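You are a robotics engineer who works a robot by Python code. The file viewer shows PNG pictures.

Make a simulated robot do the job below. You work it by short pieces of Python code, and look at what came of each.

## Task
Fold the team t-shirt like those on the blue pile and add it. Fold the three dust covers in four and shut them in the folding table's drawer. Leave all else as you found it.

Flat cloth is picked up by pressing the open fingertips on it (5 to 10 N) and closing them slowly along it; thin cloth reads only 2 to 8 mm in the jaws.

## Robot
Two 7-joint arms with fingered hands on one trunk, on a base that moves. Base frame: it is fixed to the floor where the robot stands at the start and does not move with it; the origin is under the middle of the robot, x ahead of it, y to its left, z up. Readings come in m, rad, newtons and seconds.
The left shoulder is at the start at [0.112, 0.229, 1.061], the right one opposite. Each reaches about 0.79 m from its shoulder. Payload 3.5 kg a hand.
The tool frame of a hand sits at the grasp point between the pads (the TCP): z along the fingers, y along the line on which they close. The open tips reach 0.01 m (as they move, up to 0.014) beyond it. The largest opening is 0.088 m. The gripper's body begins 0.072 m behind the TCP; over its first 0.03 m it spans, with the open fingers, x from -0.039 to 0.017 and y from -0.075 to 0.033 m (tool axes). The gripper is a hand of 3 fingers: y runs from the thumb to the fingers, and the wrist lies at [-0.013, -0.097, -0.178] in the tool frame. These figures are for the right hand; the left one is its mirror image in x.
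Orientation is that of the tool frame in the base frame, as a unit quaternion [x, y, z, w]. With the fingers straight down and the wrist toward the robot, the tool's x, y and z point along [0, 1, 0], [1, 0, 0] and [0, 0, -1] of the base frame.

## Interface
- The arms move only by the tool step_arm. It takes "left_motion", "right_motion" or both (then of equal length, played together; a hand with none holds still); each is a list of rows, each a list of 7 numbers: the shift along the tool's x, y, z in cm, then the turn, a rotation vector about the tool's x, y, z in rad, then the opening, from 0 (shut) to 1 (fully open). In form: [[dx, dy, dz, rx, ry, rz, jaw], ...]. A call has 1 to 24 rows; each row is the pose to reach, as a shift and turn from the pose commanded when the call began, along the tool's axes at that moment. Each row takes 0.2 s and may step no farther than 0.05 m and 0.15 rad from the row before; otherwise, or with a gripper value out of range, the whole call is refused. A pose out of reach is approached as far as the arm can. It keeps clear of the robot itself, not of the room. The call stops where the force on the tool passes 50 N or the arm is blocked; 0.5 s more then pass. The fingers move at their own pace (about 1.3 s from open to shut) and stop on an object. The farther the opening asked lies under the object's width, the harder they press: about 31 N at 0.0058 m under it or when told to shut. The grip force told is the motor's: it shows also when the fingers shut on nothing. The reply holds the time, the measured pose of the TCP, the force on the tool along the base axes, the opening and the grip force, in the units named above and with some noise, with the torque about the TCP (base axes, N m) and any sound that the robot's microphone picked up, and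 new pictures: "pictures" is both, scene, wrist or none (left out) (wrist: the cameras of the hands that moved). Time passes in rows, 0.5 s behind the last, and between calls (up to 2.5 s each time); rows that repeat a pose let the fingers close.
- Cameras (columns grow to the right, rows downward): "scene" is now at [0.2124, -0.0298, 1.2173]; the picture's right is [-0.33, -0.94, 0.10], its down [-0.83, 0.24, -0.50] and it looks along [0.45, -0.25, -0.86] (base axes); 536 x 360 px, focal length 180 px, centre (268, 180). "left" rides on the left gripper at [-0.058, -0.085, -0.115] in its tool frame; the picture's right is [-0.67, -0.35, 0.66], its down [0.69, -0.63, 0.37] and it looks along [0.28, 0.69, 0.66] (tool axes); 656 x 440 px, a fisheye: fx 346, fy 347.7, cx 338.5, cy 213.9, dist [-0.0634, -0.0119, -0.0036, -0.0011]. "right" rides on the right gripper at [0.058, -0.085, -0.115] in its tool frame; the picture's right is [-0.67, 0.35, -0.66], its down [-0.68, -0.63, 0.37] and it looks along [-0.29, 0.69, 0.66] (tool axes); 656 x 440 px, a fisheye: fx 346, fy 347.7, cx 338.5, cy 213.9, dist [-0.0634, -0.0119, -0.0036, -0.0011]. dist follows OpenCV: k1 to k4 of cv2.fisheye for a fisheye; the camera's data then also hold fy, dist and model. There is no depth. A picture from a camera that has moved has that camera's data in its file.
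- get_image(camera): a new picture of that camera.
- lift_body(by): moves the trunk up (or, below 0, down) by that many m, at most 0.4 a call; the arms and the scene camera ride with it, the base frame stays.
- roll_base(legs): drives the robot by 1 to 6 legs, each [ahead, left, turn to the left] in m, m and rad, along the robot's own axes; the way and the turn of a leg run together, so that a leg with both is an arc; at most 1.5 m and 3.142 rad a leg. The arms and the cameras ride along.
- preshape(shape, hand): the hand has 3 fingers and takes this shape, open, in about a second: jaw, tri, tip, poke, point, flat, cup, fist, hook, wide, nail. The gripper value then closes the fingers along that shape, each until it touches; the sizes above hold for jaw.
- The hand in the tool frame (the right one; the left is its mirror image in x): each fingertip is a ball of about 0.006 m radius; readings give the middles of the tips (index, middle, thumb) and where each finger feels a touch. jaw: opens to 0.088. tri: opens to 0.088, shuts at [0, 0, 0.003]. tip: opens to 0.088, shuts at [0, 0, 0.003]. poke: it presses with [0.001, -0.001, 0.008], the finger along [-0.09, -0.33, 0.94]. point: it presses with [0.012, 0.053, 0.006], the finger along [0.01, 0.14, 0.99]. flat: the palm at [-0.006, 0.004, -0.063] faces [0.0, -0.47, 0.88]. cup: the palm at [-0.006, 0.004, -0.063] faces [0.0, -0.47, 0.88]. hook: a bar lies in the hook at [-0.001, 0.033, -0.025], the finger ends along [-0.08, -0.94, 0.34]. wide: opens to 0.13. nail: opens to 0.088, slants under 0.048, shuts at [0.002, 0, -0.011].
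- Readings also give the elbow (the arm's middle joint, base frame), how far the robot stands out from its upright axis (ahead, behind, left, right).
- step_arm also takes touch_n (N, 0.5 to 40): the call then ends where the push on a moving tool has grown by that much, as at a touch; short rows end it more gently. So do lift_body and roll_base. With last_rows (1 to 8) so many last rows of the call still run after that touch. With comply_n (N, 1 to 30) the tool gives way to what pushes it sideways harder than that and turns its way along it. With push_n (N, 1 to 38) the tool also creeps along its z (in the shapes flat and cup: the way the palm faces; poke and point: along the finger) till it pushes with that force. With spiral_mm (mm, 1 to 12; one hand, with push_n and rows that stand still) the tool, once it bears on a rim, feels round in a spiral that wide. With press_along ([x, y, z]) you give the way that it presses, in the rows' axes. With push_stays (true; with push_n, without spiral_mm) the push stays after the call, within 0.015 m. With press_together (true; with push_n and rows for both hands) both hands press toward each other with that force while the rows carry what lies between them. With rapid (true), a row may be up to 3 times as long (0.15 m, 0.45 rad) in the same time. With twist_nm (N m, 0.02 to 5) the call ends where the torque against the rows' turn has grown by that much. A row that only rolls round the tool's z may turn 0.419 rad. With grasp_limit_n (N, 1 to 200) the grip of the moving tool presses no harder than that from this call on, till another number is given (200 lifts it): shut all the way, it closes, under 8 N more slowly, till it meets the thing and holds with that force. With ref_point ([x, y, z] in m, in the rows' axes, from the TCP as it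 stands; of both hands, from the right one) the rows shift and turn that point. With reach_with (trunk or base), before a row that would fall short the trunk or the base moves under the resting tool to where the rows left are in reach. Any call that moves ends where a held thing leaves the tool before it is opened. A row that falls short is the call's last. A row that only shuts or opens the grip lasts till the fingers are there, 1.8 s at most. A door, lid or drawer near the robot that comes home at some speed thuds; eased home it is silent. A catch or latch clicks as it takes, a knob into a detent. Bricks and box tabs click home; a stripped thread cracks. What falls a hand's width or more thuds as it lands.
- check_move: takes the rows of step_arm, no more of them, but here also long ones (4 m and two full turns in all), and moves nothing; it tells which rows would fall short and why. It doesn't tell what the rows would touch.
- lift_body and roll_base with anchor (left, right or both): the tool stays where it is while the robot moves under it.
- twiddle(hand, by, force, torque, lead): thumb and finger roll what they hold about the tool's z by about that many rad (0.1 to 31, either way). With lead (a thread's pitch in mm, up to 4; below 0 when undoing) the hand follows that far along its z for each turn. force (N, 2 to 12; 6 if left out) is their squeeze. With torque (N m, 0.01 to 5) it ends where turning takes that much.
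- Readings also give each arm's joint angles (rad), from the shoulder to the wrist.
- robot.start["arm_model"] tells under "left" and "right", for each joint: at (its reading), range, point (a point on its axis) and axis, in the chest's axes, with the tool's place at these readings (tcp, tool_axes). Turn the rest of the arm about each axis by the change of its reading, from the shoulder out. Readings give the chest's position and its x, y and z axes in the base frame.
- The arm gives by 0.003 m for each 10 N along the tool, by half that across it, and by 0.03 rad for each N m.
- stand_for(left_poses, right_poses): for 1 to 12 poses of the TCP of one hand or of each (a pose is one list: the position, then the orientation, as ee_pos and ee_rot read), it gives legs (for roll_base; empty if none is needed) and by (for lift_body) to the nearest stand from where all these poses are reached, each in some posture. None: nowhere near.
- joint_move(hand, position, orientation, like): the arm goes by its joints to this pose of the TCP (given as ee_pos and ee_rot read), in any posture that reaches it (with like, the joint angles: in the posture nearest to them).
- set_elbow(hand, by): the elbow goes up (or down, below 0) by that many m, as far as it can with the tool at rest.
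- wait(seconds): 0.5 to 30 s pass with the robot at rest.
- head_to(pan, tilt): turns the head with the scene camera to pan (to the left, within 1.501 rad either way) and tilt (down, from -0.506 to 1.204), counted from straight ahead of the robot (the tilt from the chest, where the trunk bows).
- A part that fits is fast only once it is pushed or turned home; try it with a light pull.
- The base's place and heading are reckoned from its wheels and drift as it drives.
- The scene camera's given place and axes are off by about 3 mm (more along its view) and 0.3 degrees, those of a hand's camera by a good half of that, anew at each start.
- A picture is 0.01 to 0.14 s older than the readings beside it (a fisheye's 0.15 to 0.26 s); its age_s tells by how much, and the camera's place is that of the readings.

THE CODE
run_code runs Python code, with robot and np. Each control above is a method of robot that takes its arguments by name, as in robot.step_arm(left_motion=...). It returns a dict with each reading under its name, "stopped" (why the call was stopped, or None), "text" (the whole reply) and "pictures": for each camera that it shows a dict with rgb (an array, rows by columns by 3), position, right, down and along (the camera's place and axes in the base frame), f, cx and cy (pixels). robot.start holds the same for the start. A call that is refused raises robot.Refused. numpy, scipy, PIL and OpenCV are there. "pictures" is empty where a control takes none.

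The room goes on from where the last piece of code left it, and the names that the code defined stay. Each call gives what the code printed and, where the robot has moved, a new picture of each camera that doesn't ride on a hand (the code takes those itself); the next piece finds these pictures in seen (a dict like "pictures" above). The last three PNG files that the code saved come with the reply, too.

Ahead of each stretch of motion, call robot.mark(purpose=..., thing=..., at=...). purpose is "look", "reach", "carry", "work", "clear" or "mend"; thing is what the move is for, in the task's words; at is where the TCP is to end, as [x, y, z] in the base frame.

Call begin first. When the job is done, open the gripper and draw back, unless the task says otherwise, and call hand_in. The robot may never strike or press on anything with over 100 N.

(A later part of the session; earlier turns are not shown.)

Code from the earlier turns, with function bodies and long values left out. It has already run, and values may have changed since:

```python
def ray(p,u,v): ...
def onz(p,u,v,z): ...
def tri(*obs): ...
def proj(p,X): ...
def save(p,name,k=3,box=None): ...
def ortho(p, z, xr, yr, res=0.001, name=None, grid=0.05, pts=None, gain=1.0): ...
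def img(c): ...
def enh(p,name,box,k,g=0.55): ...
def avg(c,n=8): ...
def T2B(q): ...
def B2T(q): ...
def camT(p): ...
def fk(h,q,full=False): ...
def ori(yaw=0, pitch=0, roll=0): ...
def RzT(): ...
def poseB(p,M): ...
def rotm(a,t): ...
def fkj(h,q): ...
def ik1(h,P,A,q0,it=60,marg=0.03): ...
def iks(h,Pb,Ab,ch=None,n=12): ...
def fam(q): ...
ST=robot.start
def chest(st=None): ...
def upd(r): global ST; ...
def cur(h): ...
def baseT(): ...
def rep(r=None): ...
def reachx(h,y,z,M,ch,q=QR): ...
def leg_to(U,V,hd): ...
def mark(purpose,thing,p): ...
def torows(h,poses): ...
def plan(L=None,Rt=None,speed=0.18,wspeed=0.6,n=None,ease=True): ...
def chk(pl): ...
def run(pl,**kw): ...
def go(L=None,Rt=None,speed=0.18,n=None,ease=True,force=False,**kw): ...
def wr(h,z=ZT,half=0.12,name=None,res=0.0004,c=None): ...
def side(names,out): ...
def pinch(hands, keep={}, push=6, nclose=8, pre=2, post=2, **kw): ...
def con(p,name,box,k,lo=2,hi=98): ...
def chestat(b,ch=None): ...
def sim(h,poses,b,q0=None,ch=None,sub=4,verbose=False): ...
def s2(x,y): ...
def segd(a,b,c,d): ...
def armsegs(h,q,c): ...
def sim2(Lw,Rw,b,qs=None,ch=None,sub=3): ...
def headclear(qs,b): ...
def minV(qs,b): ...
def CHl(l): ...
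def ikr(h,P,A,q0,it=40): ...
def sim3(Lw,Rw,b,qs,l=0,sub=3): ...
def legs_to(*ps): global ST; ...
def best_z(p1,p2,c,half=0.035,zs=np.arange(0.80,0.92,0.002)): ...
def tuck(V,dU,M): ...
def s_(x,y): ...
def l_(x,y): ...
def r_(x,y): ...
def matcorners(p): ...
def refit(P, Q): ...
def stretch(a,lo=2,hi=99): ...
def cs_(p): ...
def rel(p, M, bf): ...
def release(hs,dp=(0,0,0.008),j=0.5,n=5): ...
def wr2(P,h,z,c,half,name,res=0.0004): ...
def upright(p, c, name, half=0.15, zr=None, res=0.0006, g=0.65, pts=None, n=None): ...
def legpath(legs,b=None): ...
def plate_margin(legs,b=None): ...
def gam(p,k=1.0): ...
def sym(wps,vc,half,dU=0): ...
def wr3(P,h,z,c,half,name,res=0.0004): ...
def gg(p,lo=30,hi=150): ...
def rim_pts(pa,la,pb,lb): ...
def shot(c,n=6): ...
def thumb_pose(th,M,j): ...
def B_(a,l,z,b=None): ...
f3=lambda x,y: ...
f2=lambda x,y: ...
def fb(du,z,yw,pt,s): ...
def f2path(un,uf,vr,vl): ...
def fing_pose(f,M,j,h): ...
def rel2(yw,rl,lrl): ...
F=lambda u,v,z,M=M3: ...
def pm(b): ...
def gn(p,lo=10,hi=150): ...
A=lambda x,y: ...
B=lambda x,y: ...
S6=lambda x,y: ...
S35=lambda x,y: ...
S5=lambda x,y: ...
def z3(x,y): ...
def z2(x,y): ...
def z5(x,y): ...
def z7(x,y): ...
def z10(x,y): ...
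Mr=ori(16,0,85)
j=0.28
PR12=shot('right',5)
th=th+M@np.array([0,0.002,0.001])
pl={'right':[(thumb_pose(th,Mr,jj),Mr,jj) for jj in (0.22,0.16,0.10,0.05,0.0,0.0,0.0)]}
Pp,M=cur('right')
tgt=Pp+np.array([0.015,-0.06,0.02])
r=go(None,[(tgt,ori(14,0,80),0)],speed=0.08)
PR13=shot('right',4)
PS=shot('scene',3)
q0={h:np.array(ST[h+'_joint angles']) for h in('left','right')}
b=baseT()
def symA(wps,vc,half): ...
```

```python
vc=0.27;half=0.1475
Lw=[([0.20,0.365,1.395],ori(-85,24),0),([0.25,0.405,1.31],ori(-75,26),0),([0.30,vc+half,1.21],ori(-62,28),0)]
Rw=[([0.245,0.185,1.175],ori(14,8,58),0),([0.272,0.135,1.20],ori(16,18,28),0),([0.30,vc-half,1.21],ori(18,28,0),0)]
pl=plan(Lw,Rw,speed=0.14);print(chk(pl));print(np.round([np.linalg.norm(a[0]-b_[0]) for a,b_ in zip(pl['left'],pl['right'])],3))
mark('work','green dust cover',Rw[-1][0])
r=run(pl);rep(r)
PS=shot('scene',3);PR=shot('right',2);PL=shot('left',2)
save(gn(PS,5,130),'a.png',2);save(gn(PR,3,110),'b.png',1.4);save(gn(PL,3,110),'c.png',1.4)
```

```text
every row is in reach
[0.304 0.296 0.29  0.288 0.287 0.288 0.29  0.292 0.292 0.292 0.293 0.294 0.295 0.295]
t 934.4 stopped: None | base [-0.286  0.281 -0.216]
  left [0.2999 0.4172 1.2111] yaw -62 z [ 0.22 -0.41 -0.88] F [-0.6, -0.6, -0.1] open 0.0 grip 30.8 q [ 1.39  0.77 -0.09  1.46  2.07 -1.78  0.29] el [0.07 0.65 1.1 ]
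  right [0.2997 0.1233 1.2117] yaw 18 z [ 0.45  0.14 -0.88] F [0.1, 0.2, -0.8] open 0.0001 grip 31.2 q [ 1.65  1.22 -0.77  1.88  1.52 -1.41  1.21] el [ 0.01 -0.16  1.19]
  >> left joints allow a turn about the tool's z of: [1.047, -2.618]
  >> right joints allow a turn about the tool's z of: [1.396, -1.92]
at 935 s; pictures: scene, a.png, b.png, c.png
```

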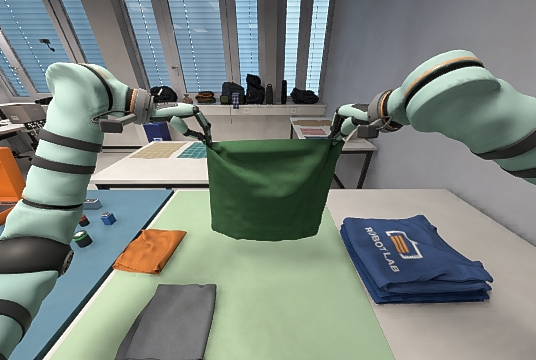

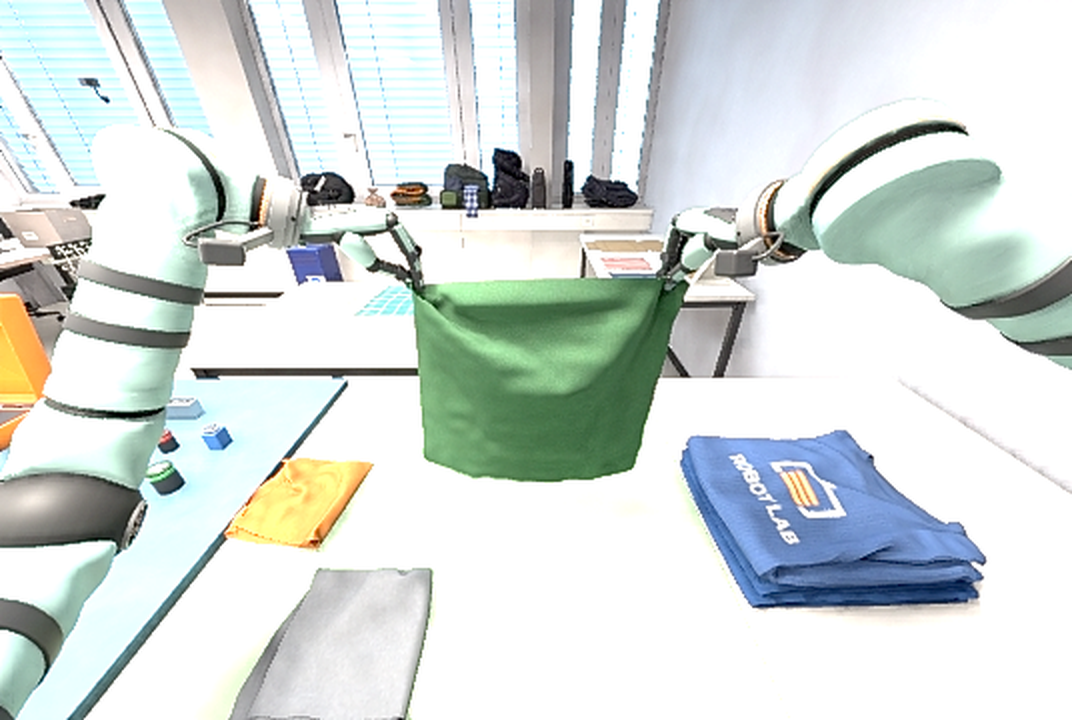

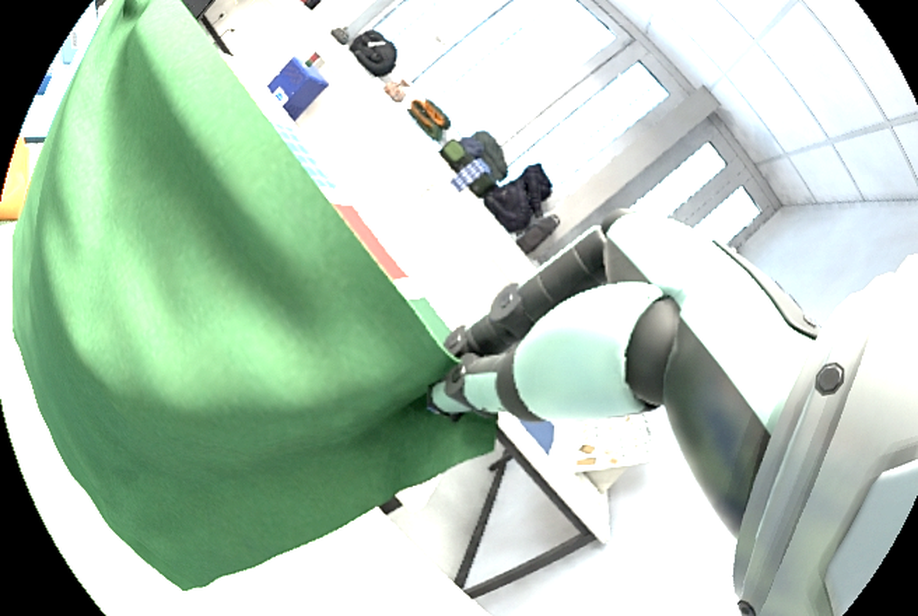

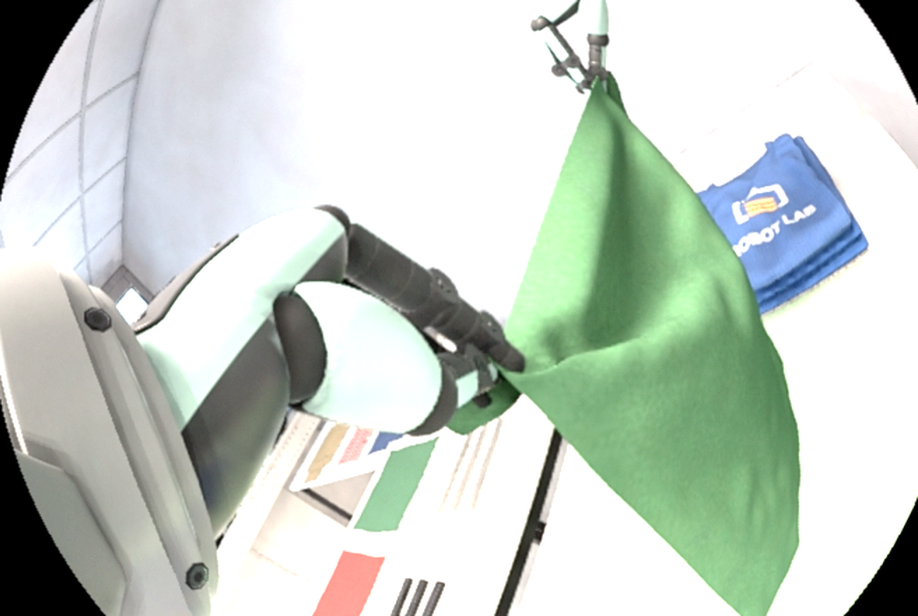

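```python
PS=shot('scene',4);PR=shot('right',3);PL=shot('left',3)
save(gn(PS,5,130),'a.png',5,(190,120,360,260));save(gn(PR,3,110),'b.png',1.4);save(gn(PL,3,110),'c.png',1.4)
```

```text
at 935 s; pictures: a.png, b.png, c.png
```

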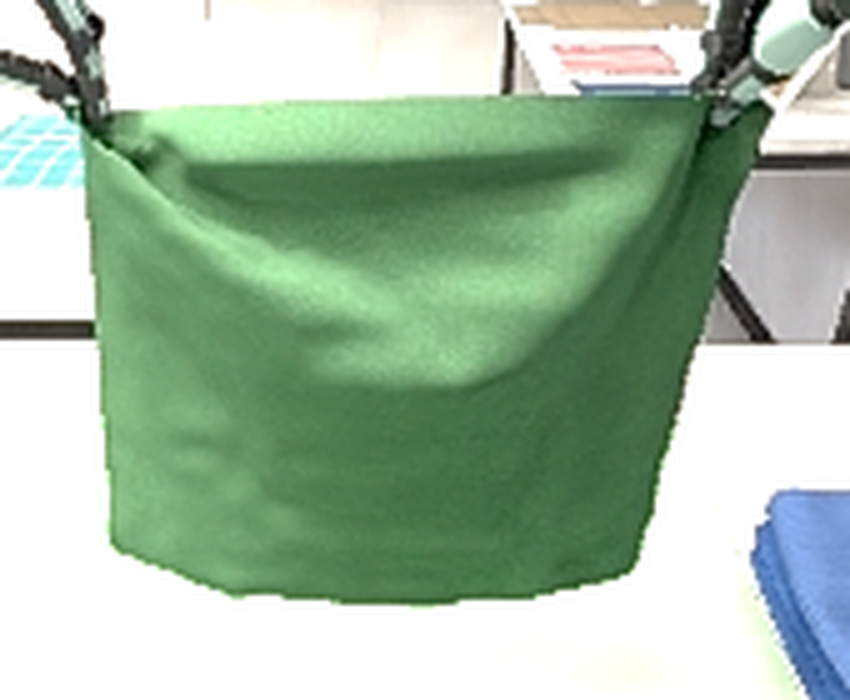

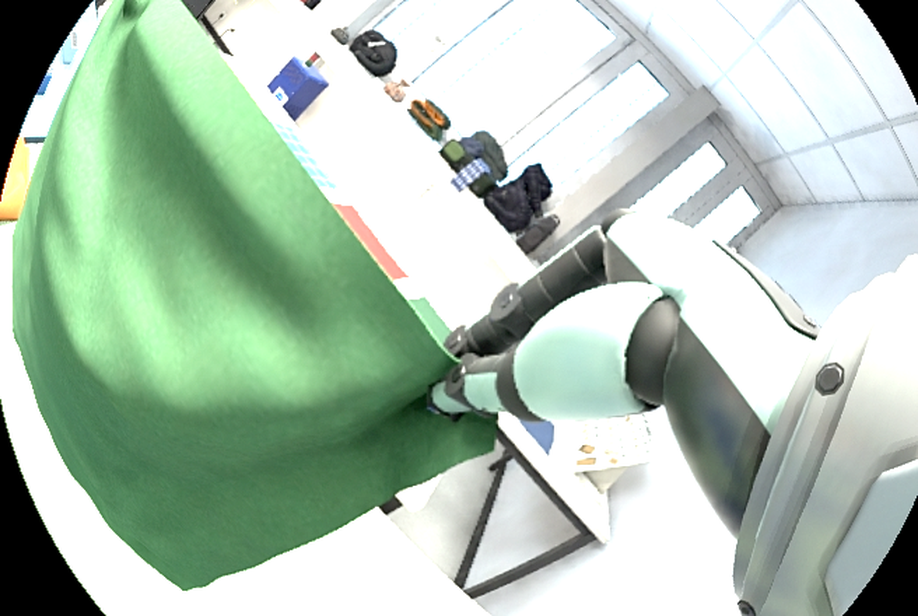

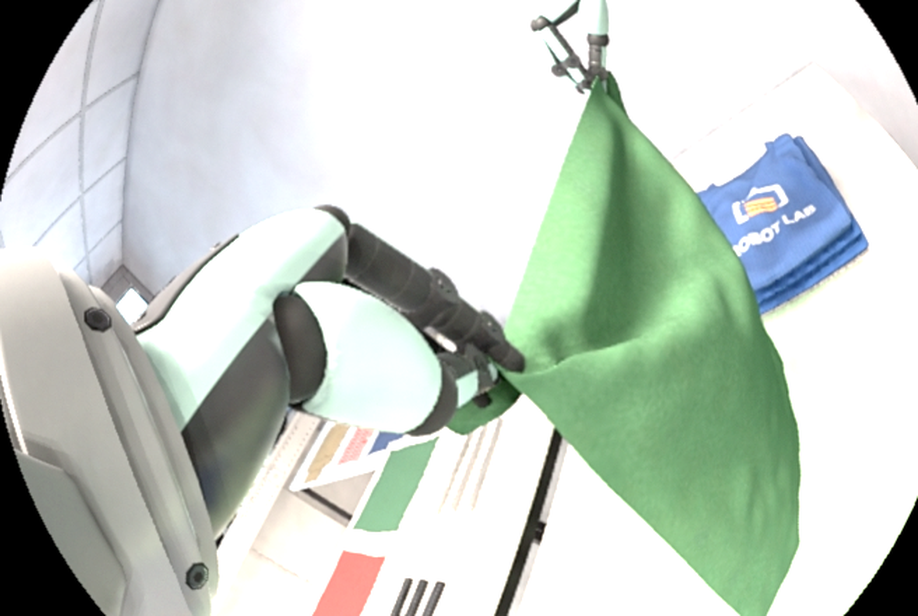

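```python
zs=lambda x,y:(190+x/5,120+y/5)
print('BR',tri((PS,*zs(636,568)),(PR,187/1.4,590/1.4)))
print('BR?',tri((PS,*zs(636,568)),(PL,742/1.4,265/1.4)))
for zz in (0.87,0.885,0.90): print('BL',np.round(onz(PS,*zs(112,545),zz),3),'mid',np.round(onz(PS,*zs(400,603),zz),3))
print(np.round(rim_pts(PS,[zs(*p) for p in [(230,593),(400,603),(540,595)]],PL,[(x/1.4,y/1.4) for x,y in [(742,265),(765,330),(788,390),(800,450),(798,540),(768,615)]]),3))
print('right tip',tri((PS,*zs(770,108)),(PR,495/1.4,452/1.4)),cur('right')[0])
```

```text
BR (array([0.3363, 0.1071, 0.876 ]), [0.0004, 0.0004])
BR? (array([0.2842, 0.125 , 0.9705]), [0.0279, 0.0279])
BL [0.366 0.474 0.87 ] mid [0.312 0.269 0.87 ]
BL [0.351 0.468 0.885] mid [0.299 0.269 0.885]
BL [0.337 0.462 0.9  ] mid [0.286 0.27  0.9  ]
[[0.298 0.378 0.896]
 [0.298 0.27  0.886]
 [0.312 0.176 0.877]]
right tip (array([0.3013, 0.0983, 1.2109]), [0.0023, 0.0023]) [0.2997 0.1233 1.2117]
at 935 s; pictures: none, as the robot has not moved
```

```python
q0={h:np.array(ST[h+'_joint angles']) for h in('left','right')};b=baseT()
vc=0.26
lay=[(0.475,1.148,-48,40,18,38),(0.40,1.112,-54,32,20,30),(0.315,1.075,-60,24,24,22),(0.225,1.02,-64,16,28,14),(0.17,0.972,-66,10,32,8)]
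fw=[(0.20,0.935,-66,10,32,8),(0.27,0.918,-62,12,30,10),(0.34,0.875,-56,14,28,12),(0.39,0.826,-52,14,26,12)]
for l in (0.063,0.02,0.0,-0.022,-0.05):
    out=[]
    for seq in (lay[:1],lay,lay+fw[:2],lay+fw):
        L,Rr=symA(seq,vc,half);d=np.array([0,0,l-0.063])
        s,_=sim3([(cur('left')[0]+d,cur('left')[1])]+[w[:2] for w in L],[(cur('right')[0]+d,cur('right')[1])]+[w[:2] for w in Rr],b,q0,l,sub=2);out.append(s['err'])
    print(l,out,s)
```

```text
0.063 [0.0, 0.0, 0.0, 0.0] {'err': 0.0, 'clear': 0.234, 'el': 0.99, 'head': 0.26, 'minV': -0.28}
0.02 [0.0, 0.0, 0.0, 0.0] {'err': 0.0, 'clear': 0.234, 'el': 0.97, 'head': 0.211, 'minV': -0.28}
0.0 [0.0, 0.0, 0.0, 0.0] {'err': 0.0, 'clear': 0.234, 'el': 0.96, 'head': 0.186, 'minV': -0.28}
-0.022 [0.0, 0.0, 0.0, 0.0] {'err': 0.0, 'clear': 0.234, 'el': 0.94, 'head': 0.158, 'minV': -0.28}
-0.05 [0.0, 0.0, 0.0, 0.0] {'err': 0.0, 'clear': 0.234, 'el': 0.93, 'head': 0.125, 'minV': -0.28}
at 935 s; pictures: none, as the robot has not moved
```

```python
L,Rr=symA([(0.41,1.185,-52,36,18,34),(0.475,1.152,-48,40,18,38)]+lay[1:],vc,half)
pl=plan(L,Rr,speed=0.13);print(chk(pl),len(pl['left']))
mark('work','green dust cover',Rr[-1][0])
r=run(pl);rep(r)
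PS=shot('scene',4);save(gn(PS,5,150),'a.png',4,(150,160,400,360))
ortho(gn(PS,5,150),0.803,(0.1,0.55),(0.0,0.55),res=0.0006,name='b.png');
```

```text
every row is in reach 22
t 940.0 stopped: None | base [-0.286  0.281 -0.216]
  left [0.1722 0.4079 0.9682] yaw -65 z [ 0.08 -0.16 -0.98] F [-0.6, -1.5, 0.3] open 0.0 grip 31.0 q [ 0.76  0.8  -0.19  2.14  1.87 -1.73  0.39] el [-0.02  0.7   0.96]
  right [0.1697 0.1101 0.9712] yaw 32 z [ 0.12  0.07 -0.99] F [-0.5, 1.5, -0.5] open 0.0001 grip 31.3 q [ 1.14  1.42 -0.84  2.37  1.4  -1.17  1.13] el [-0.06 -0.22  1.13]
  >> left joints allow a turn about the tool's z of: [1.396, -1.745]
  >> right joints allow a turn about the tool's z of: [1.222, -2.094]
at 941 s; pictures: scene, a.png, b.png
```

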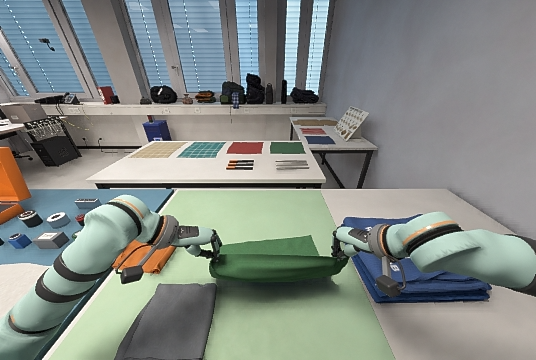

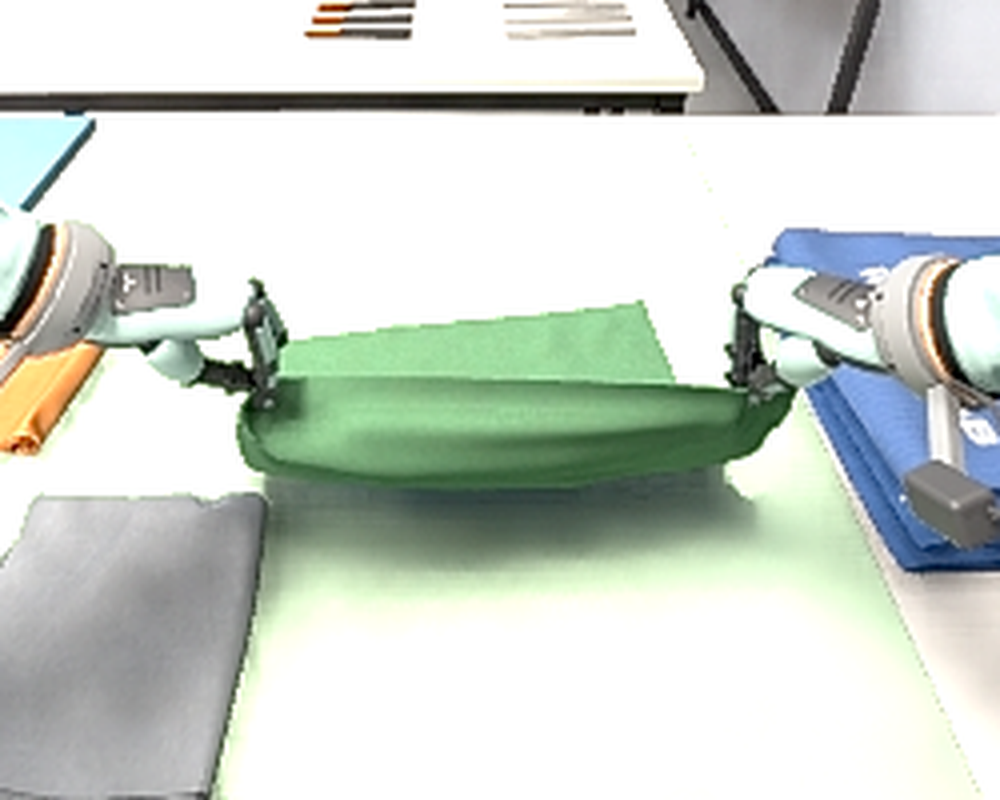

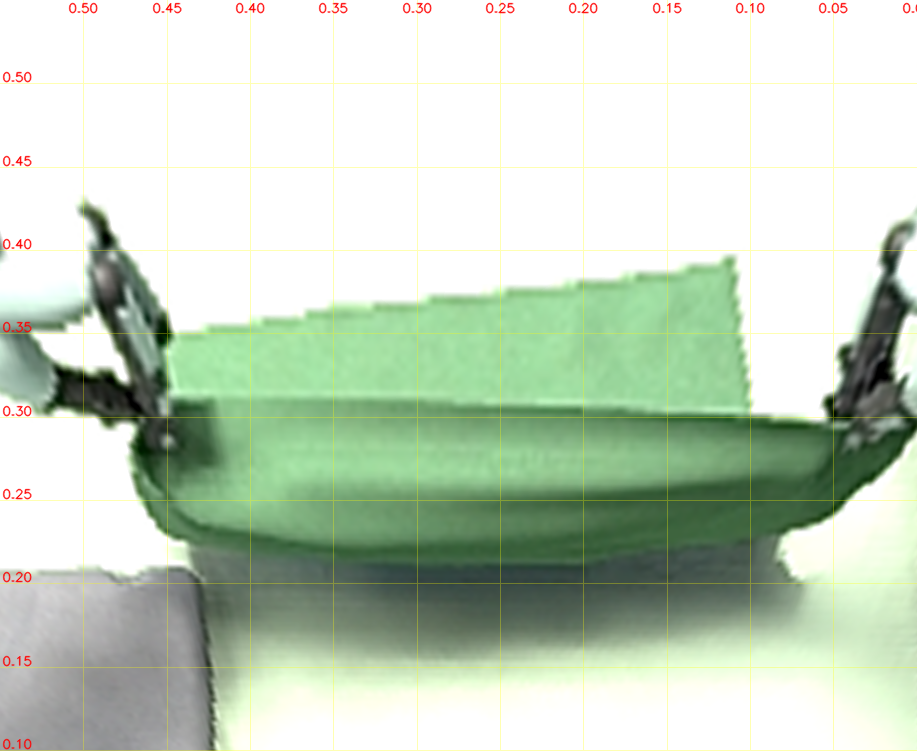

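```python
eU=np.array([0.991,0.135,0]);eV=np.array([-0.135,0.991,0])
TR=np.array([0.372,0.129,0]);TL=TR+0.295*eV
def fa(du,z,yl,pl_,yr,pr_): return (TL+du*eU+[0,0,z],ori(yl,pl_),0),(TR+du*eU+[0,0,z],ori(yr,pr_),0)
W=[fa(-0.165,0.94,-64,10,32,8),fa(-0.105,0.922,-60,11,32,9),fa(-0.04,0.878,-56,11,32,9),fa(0,0.828,-54,10,32,8)]
pl=plan([w[0] for w in W],[w[1] for w in W],speed=0.11);print(chk(pl),TL)
mark('work','green dust cover',W[-1][1][0])
r=run(pl);rep(r)
PS=shot('scene',4);PL=shot('left',3);PR=shot('right',3)
ortho(gn(PS,5,150),0.806,(0.1,0.5),(0.0,0.55),res=0.0006,name='a.png');save(gn(PL,3,130),'b.png',1.6);save(gn(PR,3,130),'c.png',1.6)
```

```text
every row is in reach [0.3322 0.4213 0.    ]
t 944.0 stopped: None | base [-0.286  0.281 -0.216]
  left [0.3291 0.422  0.8286] yaw -54 z [ 0.09 -0.14 -0.99] F [-0.5, -0.1, -0.2] open 0.0 grip 30.8 q [ 0.81  0.47 -0.19  1.42  1.45 -1.47 -0.15] el [-0.    0.61  0.91]
  right [0.3732 0.1337 0.8252] yaw 32 z [ 0.12  0.08 -0.99] F [-0.5, 0.2, -0.3] open 0.0001 grip 31.6 q [ 1.16  0.81 -0.99  1.35  1.31 -0.85  0.43] el [ 0.04 -0.11  1.02]
  >> left joints allow a turn about the tool's z of: [1.222, -2.967]
  >> right joints allow a turn about the tool's z of: [2.269, -1.047]
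at 944 s; pictures: scene, a.png, b.png, c.png
```

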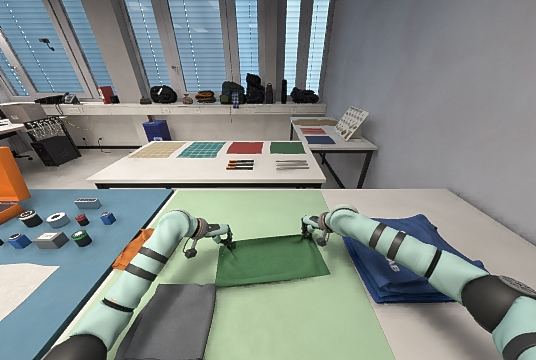

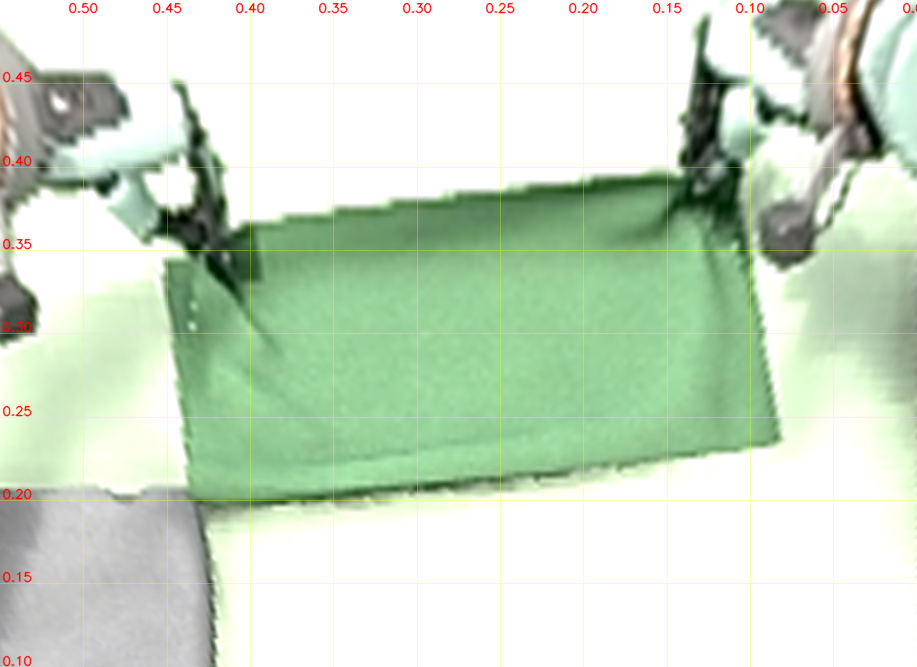

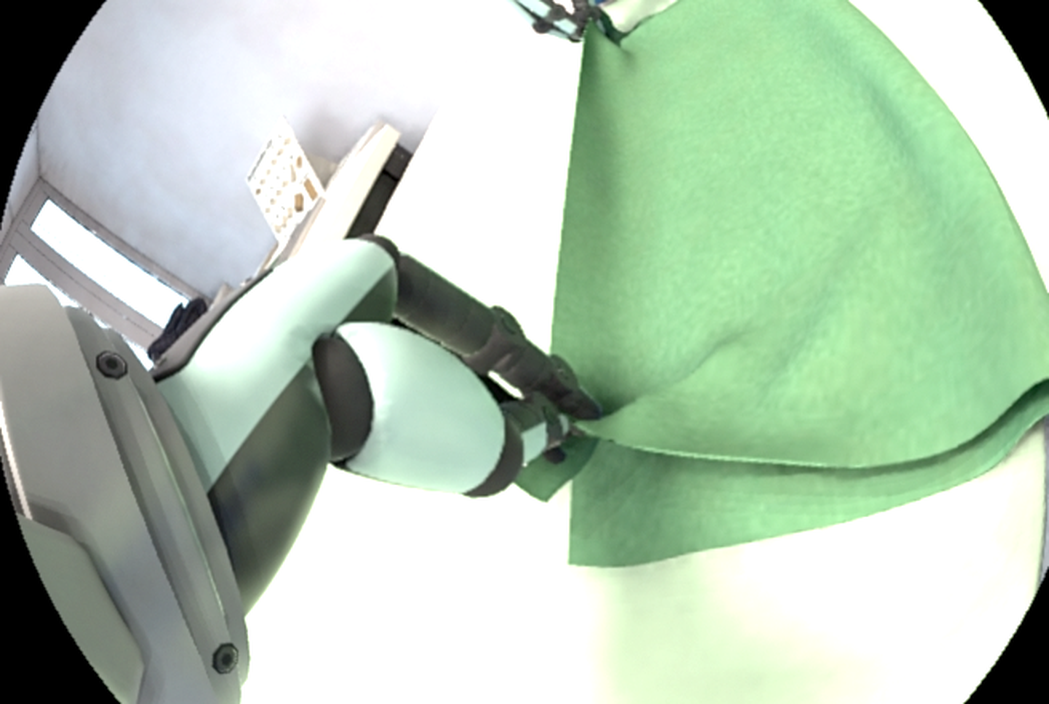

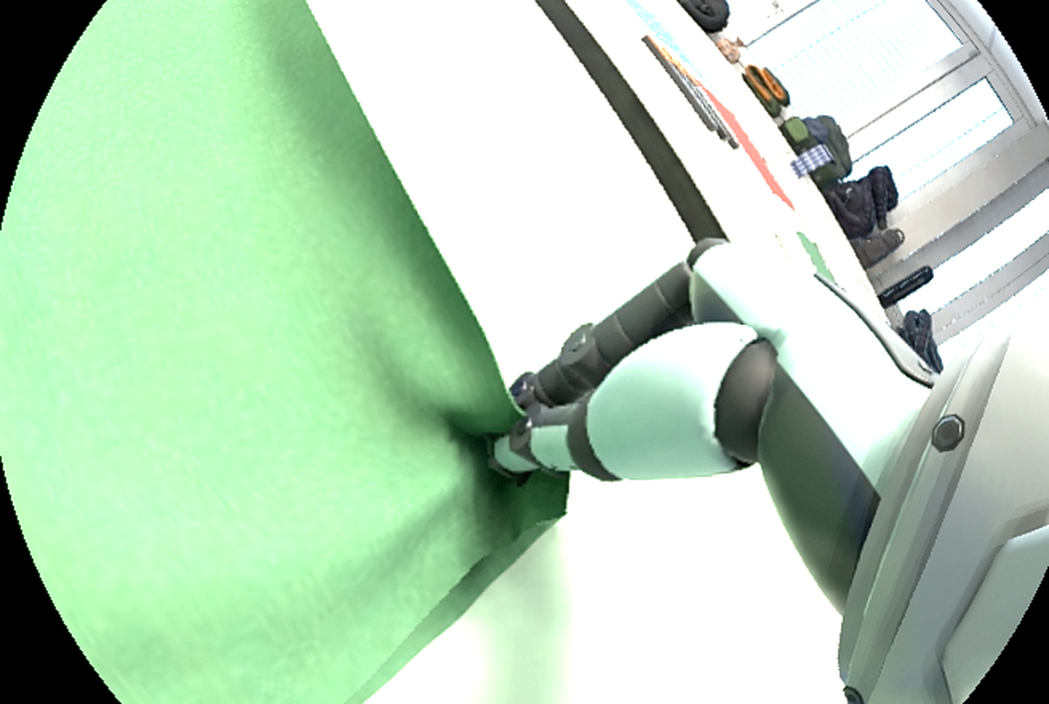

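```python
pL,ML=cur('left');pR,MR=cur('right')
mark('clear','green dust cover',pR+[0,0,0.01])
js=[0.15,0.3,0.45,0.6,0.7,0.7,0.7]
pl={'left':[(pL+np.array([-0.006,0.016,0.002])*min(1,(i+1)/5),ML,jj) for i,jj in enumerate(js)],
    'right':[(pR+np.array([0.010,0.002,0.006])*min(1,(i+1)/5),MR,min(jj,0.5)) for i,jj in enumerate(js)]}
r=run(pl);rep(r);print(ST['left_fingertips'])
PS=shot('scene',3);PL=shot('left',3);PR=shot('right',3)
ortho(gn(PS,5,150),0.806,(0.1,0.5),(0.0,0.55),res=0.0006,name='a.png');save(gn(PL,3,130),'b.png',1.6);save(gn(PR,3,130),'c.png',1.6)
```

```text
t 945.9 stopped: None | base [-0.286  0.281 -0.216]
  left [0.3242 0.4371 0.831 ] yaw -54 z [ 0.09 -0.14 -0.99] F [0.4, -0.1, -0.7] open 0.0635 grip 0.0 q [ 0.79  0.5  -0.18  1.44  1.49 -1.49 -0.16] el [-0.01  0.63  0.91]
  right [0.3827 0.1333 0.8341] yaw 32 z [ 0.12  0.07 -0.99] F [-0.5, -0.1, 0.1] open 0.0428 grip 0.0 q [ 1.18  0.79 -0.98  1.3   1.35 -0.86  0.39] el [ 0.05 -0.1   1.03]
  >> left joints allow a turn about the tool's z of: [1.222, -3.142]
  >> right joints allow a turn about the tool's z of: [2.094, -0.873]
[[-0.005, 0.0364, 0.0036], [0.0088, 0.0367, 0.0032], [-0.0004, -0.0377, 0.0025]]
at 946 s; pictures: scene, a.png, b.png, c.png
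```

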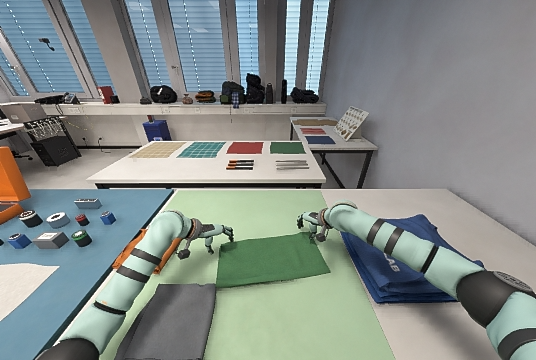

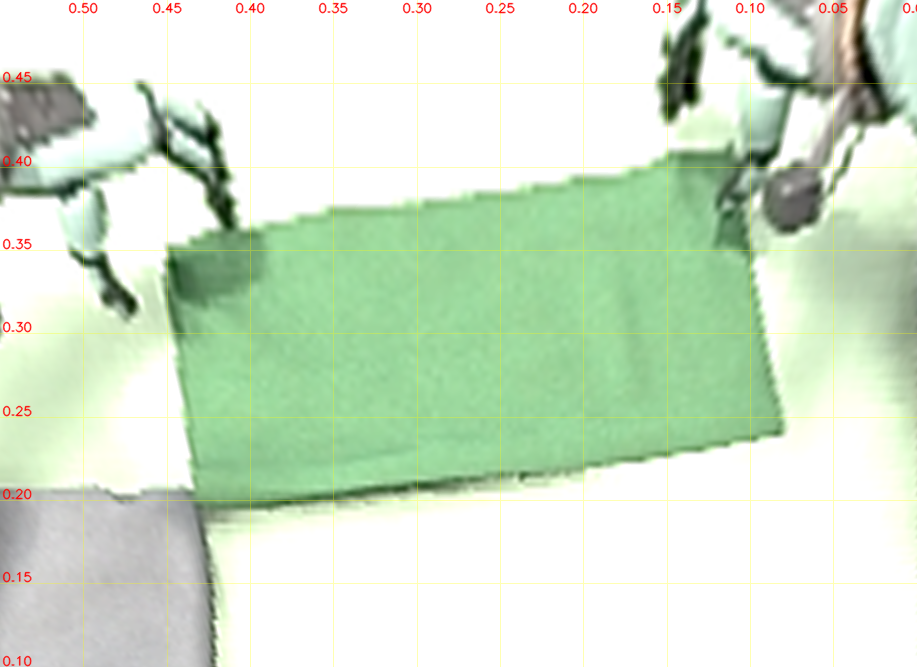

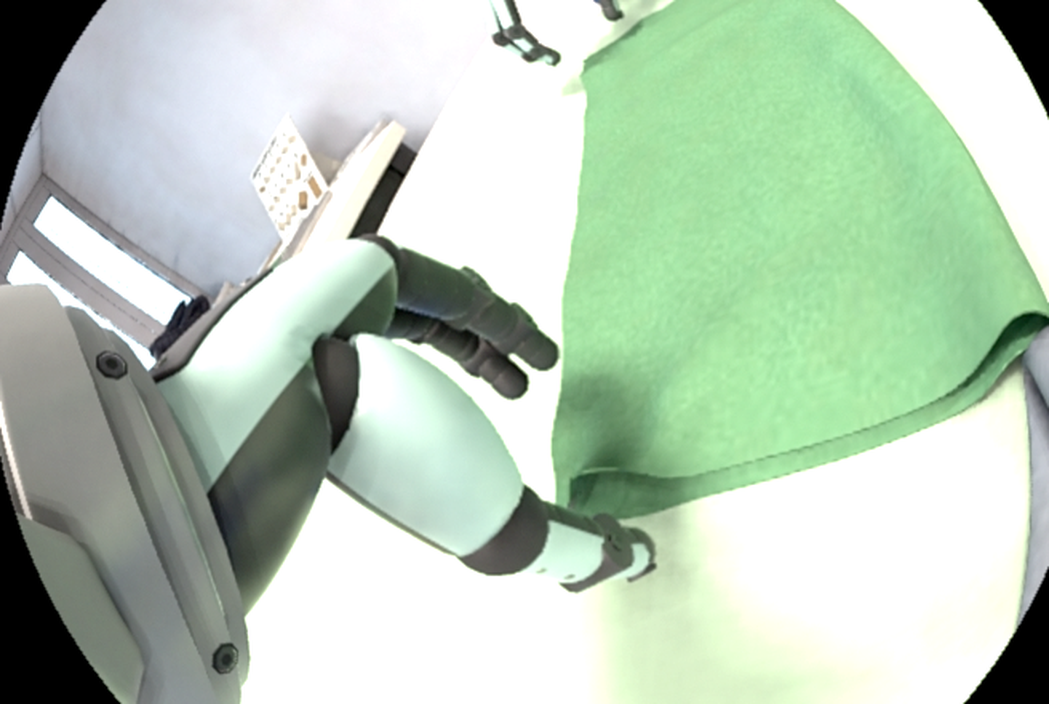

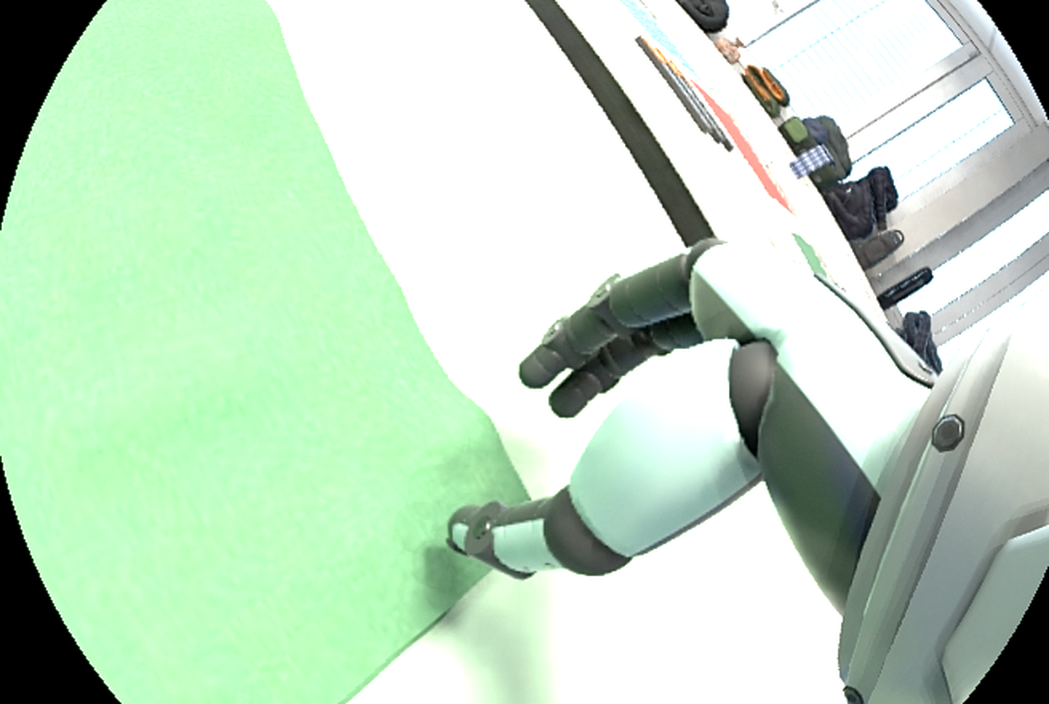

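```python
PL=shot('left',10);PR=shot('right',10);PS=shot('scene',12)
ortho(gn(PL,20,150),0.804,(0.17,0.40),(0.36,0.50),res=0.00025,name='a.png',grid=0.02)
ortho(gn(PR,40,190),0.804,(0.21,0.44),(0.04,0.18),res=0.00025,name='b.png',grid=0.02)
ortho(gn(PS,20,110),0.804,(0.15,0.45),(0.03,0.5),res=0.0005,name='c.png',grid=0.05);
```

```text
at 946 s; pictures: a.png, b.png, c.png
```

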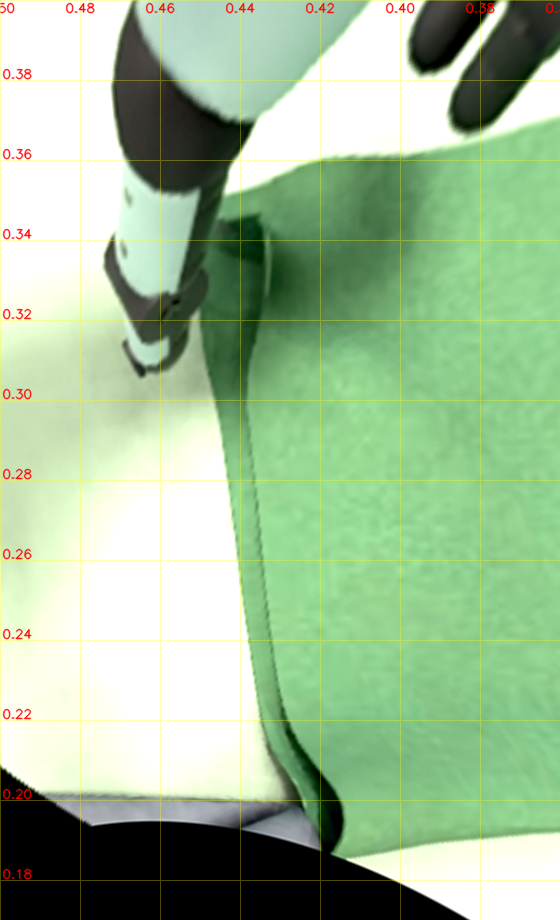

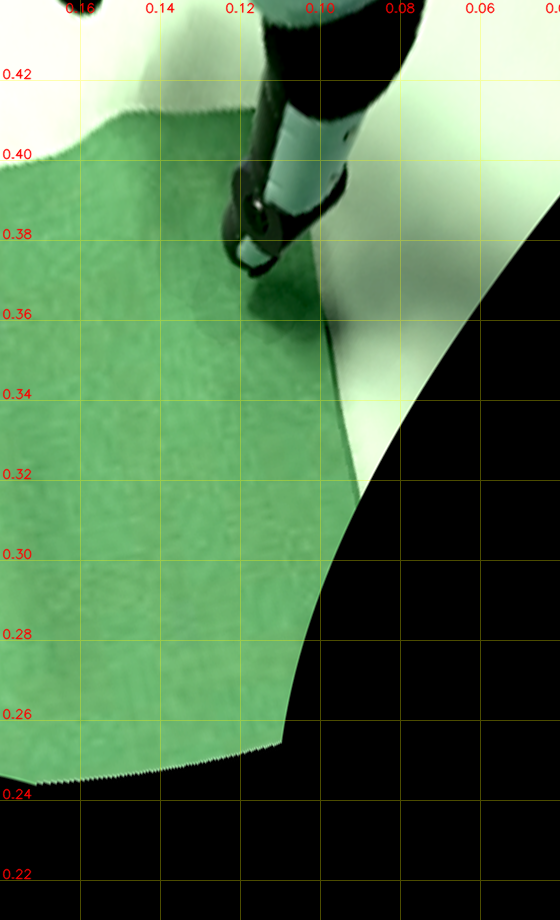

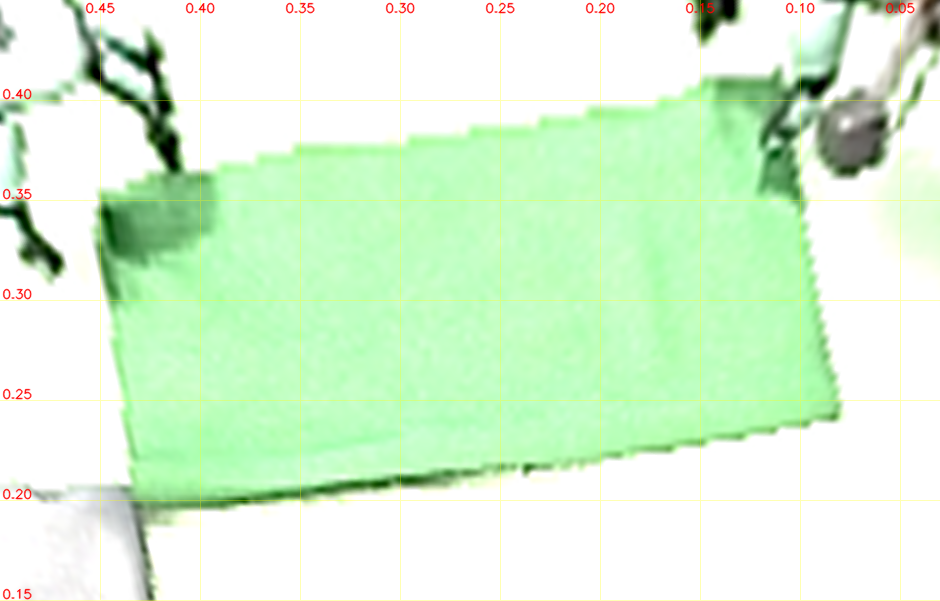

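```python
q0={h:np.array(ST[h+'_joint angles']) for h in('left','right')};b=baseT()
j=0.45
MLp=ori(-82,0);MRp=ori(96,0)
gL=thumb_pose(np.array([0.320,0.4475,0.812]),MLp,j);gR=fing_pose(np.array([0.229,0.4365,0.812]),MRp,j,'right')
cL=gL+MLp[:,1]*0.0188;cR=gR-MRp[:,1]*0.0188
print(gL,gR,cL,cR)
ctr=np.array([0.295,0.268,0])
def mir(p,extra=0): 
    d=(p-ctr)@eV;q=p-2*d*eV;return q-extra*eV
eL=mir(cL,0.02);eR=mir(cR,0.02);eL[2]=eR[2]=0.84;print(eL,eR)
def arc(c,e,f,z): p=c+(e-c)*f;p[2]=z;return p
for bb in [b,np.array([-0.27,0.31,0])]:
  Lw=[(gL+[0,0,0.04],MLp),(gL,MLp),(cL,MLp),(arc(cL,eL,0.15,0.875),ori(-82,0)),(arc(cL,eL,0.5,0.925),ori(-80,-6,5)),(arc(cL,eL,0.85,0.885),ori(-76,-14,12)),(eL,ori(-73,-20,16))]
  Rw=[(gR+[0,0,0.05],MRp),(gR,MRp),(cR,MRp),(arc(cR,eR,0.15,0.875),ori(96,0)),(arc(cR,eR,0.5,0.925),ori(96,5)),(arc(cR,eR,0.85,0.885),ori(96,8)),(eR,ori(96,10))]
  for l in (0.063,0.0):
    out=[]
    for k in (2,3,5,7):
        s,_=sim3([cur('left')]+Lw[:k],[cur('right')]+Rw[:k],bb,q0,l,sub=2);out.append((s['err'],s['clear']))
    print(bb,l,out,s)
```

```text
[0.3231 0.4218 0.8145] [0.2297 0.4109 0.815 ] [0.3257 0.4032 0.8145] [0.2316 0.3922 0.815 ]
[0.3635 0.1261 0.84  ] [0.2699 0.1115 0.84  ]
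[-0.2864  0.2814 -0.216 ] 0.063 [(0.0, 0.012), (0.0, 0.012), (0.0, 0.005), (0.055, -0.019)] {'err': 0.055, 'clear': -0.019, 'el': 0.94, 'head': 0.227, 'minV': -0.16}
[-0.2864  0.2814 -0.216 ] 0.0 [(0.0, 0.012), (0.0, 0.012), (0.0, 0.005), (0.019, -0.017)] {'err': 0.019, 'clear': -0.017, 'el': 0.89, 'head': 0.154, 'minV': -0.21}
[-0.27  0.31  0.  ] 0.063 [(0.0, 0.012), (0.0, 0.012), (0.0, 0.005), (0.059, -0.017)] {'err': 0.059, 'clear': -0.017, 'el': 0.94, 'head': 0.219, 'minV': -0.16}
[-0.27  0.31  0.  ] 0.0 [(0.0, 0.012), (0.0, 0.012), (0.0, 0.005), (0.024, -0.016)] {'err': 0.024, 'clear': -0.016, 'el': 0.88, 'head': 0.134, 'minV': -0.2}
at 946 s; pictures: none, as the robot has not moved
```

```python
gL=thumb_pose(np.array([0.323,0.4478,0.812]),MLp,j);gR=fing_pose(np.array([0.227,0.4362,0.812]),MRp,j,'right')
cL=gL+MLp[:,1]*0.0188;cR=gR-MRp[:,1]*0.0188
eL=mir(cL,0.012);eR=mir(cR,0.012);eL[2]=eR[2]=0.836;print(eL,eR)
res=[]
for l in (0.063,0.0,-0.04):
  for yl,pl_,rl in [(-73,-20,16),(-65,-10,0),(-70,0,0),(-60,0,0),(-65,-10,10),(-70,-10,0),(-55,-10,0),(-65,10,0)]:
    for yr,pr_,rr in [(96,10,0),(96,10,-12),(104,10,0)]:
      Lw=[(gL,MLp),(arc(cL,eL,0.5,0.925),ori((yl-82)/2,pl_/2,rl/2)),(eL,ori(yl,pl_,rl))]
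      Rw=[(gR,MRp),(arc(cR,eR,0.5,0.925),ori((96+yr)/2,pr_/2,rr/2)),(eR,ori(yr,pr_,rr))]
      s,_=sim3([cur('left')]+Lw,[cur('right')]+Rw,b,q0,l,sub=2);res.append((s['err'],-s['clear'],l,(yl,pl_,rl),(yr,pr_,rr),s['el']))
for x in sorted([x for x in res if x[0]<0.003],key=lambda x:x[1])[:25]: print(x)
```

```text
[0.3654 0.1345 0.836 ] [0.2668 0.1192 0.836 ]
(0.0, -0.017, 0.0, (-70, 0, 0), (96, 10, 0), 0.89)
(0.0, -0.017, 0.0, (-70, 0, 0), (96, 10, -12), 0.89)
(0.0, -0.017, 0.0, (-70, 0, 0), (104, 10, 0), 0.89)
(0.0, -0.017, 0.0, (-60, 0, 0), (96, 10, 0), 0.89)
(0.0, -0.017, 0.0, (-60, 0, 0), (96, 10, -12), 0.89)
(0.0, -0.017, 0.0, (-65, 10, 0), (96, 10, 0), 0.89)
(0.0, -0.017, 0.0, (-65, 10, 0), (96, 10, -12), 0.89)
(0.0, -0.017, 0.0, (-65, 10, 0), (104, 10, 0), 0.89)
(0.0, -0.017, -0.04, (-65, -10, 0), (96, 10, -12), 0.86)
(0.0, -0.017, -0.04, (-70, 0, 0), (96, 10, 0), 0.86)
(0.0, -0.017, -0.04, (-70, 0, 0), (96, 10, -12), 0.86)
(0.0, -0.017, -0.04, (-70, 0, 0), (104, 10, 0), 0.86)
(0.0, -0.017, -0.04, (-60, 0, 0), (96, 10, 0), 0.86)
(0.0, -0.017, -0.04, (-60, 0, 0), (96, 10, -12), 0.86)
(0.001, -0.017, -0.04, (-70, -10, 0), (96, 10, 0), 0.86)
(0.001, -0.017, -0.04, (-70, -10, 0), (96, 10, -12), 0.86)
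(0.0, -0.017, -0.04, (-55, -10, 0), (96, 10, -12), 0.86)
(0.0, -0.017, -0.04, (-65, 10, 0), (96, 10, 0), 0.86)
(0.0, -0.017, -0.04, (-65, 10, 0), (96, 10, -12), 0.86)
(0.0, -0.017, -0.04, (-65, 10, 0), (104, 10, 0), 0.86)
(0.0, -0.016, -0.04, (-65, -10, 0), (96, 10, 0), 0.86)
(0.0, -0.015, 0.0, (-65, -10, 10), (96, 10, -12), 0.89)
(0.0, -0.015, -0.04, (-65, -10, 10), (96, 10, -12), 0.86)
(0.0, -0.014, 0.0, (-60, 0, 0), (104, 10, 0), 0.89)
(0.0, -0.014, -0.04, (-60, 0, 0), (104, 10, 0), 0.86)
at 946 s; pictures: none, as the robot has not moved
```

```python
pL=cur('left')[0];pR=cur('right')[0]
Lw=[(pL+[0,0.003,0.04],ori(-60,7),0.6),(gL+[0,0,0.085],ori(-75,2),0.5),(gL+[0,0,0.088],MLp,j)]
Rw=[(pR+[-0.01,0.02,0.05],ori(42,7),0.5),([0.27,0.29,0.915],ori(75,3),j),(gR+[0,0,0.088],MRp,j)]
s,qq=sim3([cur('left')]+[w[:2] for w in Lw],[cur('right')]+[w[:2] for w in Rw],b,q0,0.063);print(s)
mark('reach','green dust cover',gR)
r=go(Lw,Rw,speed=0.18);rep(r)
r=upd(robot.lift_body(by=-0.06));rep(r)
PL=shot('left',4);PR=shot('right',4)
wr3(gn(PL,20,150),'left',0.804,(0.31,0.43),0.08,'a.png',res=0.0002);wr3(gn(PR,20,150),'right',0.804,(0.24,0.42),0.08,'b.png',res=0.0002)
```

```text
{'err': 0.0, 'clear': 0.017, 'el': 0.94, 'head': 0.288, 'minV': -0.15}
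t 949.2 stopped: None | base [-0.286  0.281 -0.216]
  left [0.3255 0.4235 0.901 ] yaw -82 z [ 0. -0. -1.] F [0.1, -0.8, -0.3] open 0.0399 grip 0.1 q [ 1.13  0.55 -0.31  1.18  1.92 -1.93 -0.29] el [0.06 0.61 0.99]
  right [0.2305 0.4127 0.903 ] yaw 96 z [-0.  0. -1.] F [-0.1, -0.2, -0.1] open 0.0406 grip 0.0 q [ 1.51  0.26 -1.02  1.13  1.99 -1.36 -0.26] el [0.09 0.08 1.06]
  >> left joints allow a turn about the tool's z of: [0.698, -1.396]
  >> right joints allow a turn about the tool's z of: [2.269, -0.524]
t 950.5 stopped: None | base [-0.286  0.281 -0.216]
  left [0.324  0.4225 0.8425] yaw -82 z [ 0.01 -0.   -1.  ] F [0.0, -0.1, -0.3] open 0.0399 grip 0.1 q [ 1.22  0.78 -0.54  1.37  2.06 -1.72 -0.26] el [0.08 0.66 0.95]
  right [0.2289 0.4115 0.8453] yaw 96 z [-0. -0. -1.] F [0.2, -0.5, 1.0] open 0.0406 grip 0.1 q [ 1.52  0.3  -0.91  1.31  1.89 -1.47 -0.08] el [0.12 0.06 0.97]
at 951 s; pictures: scene, a.png, b.png
```

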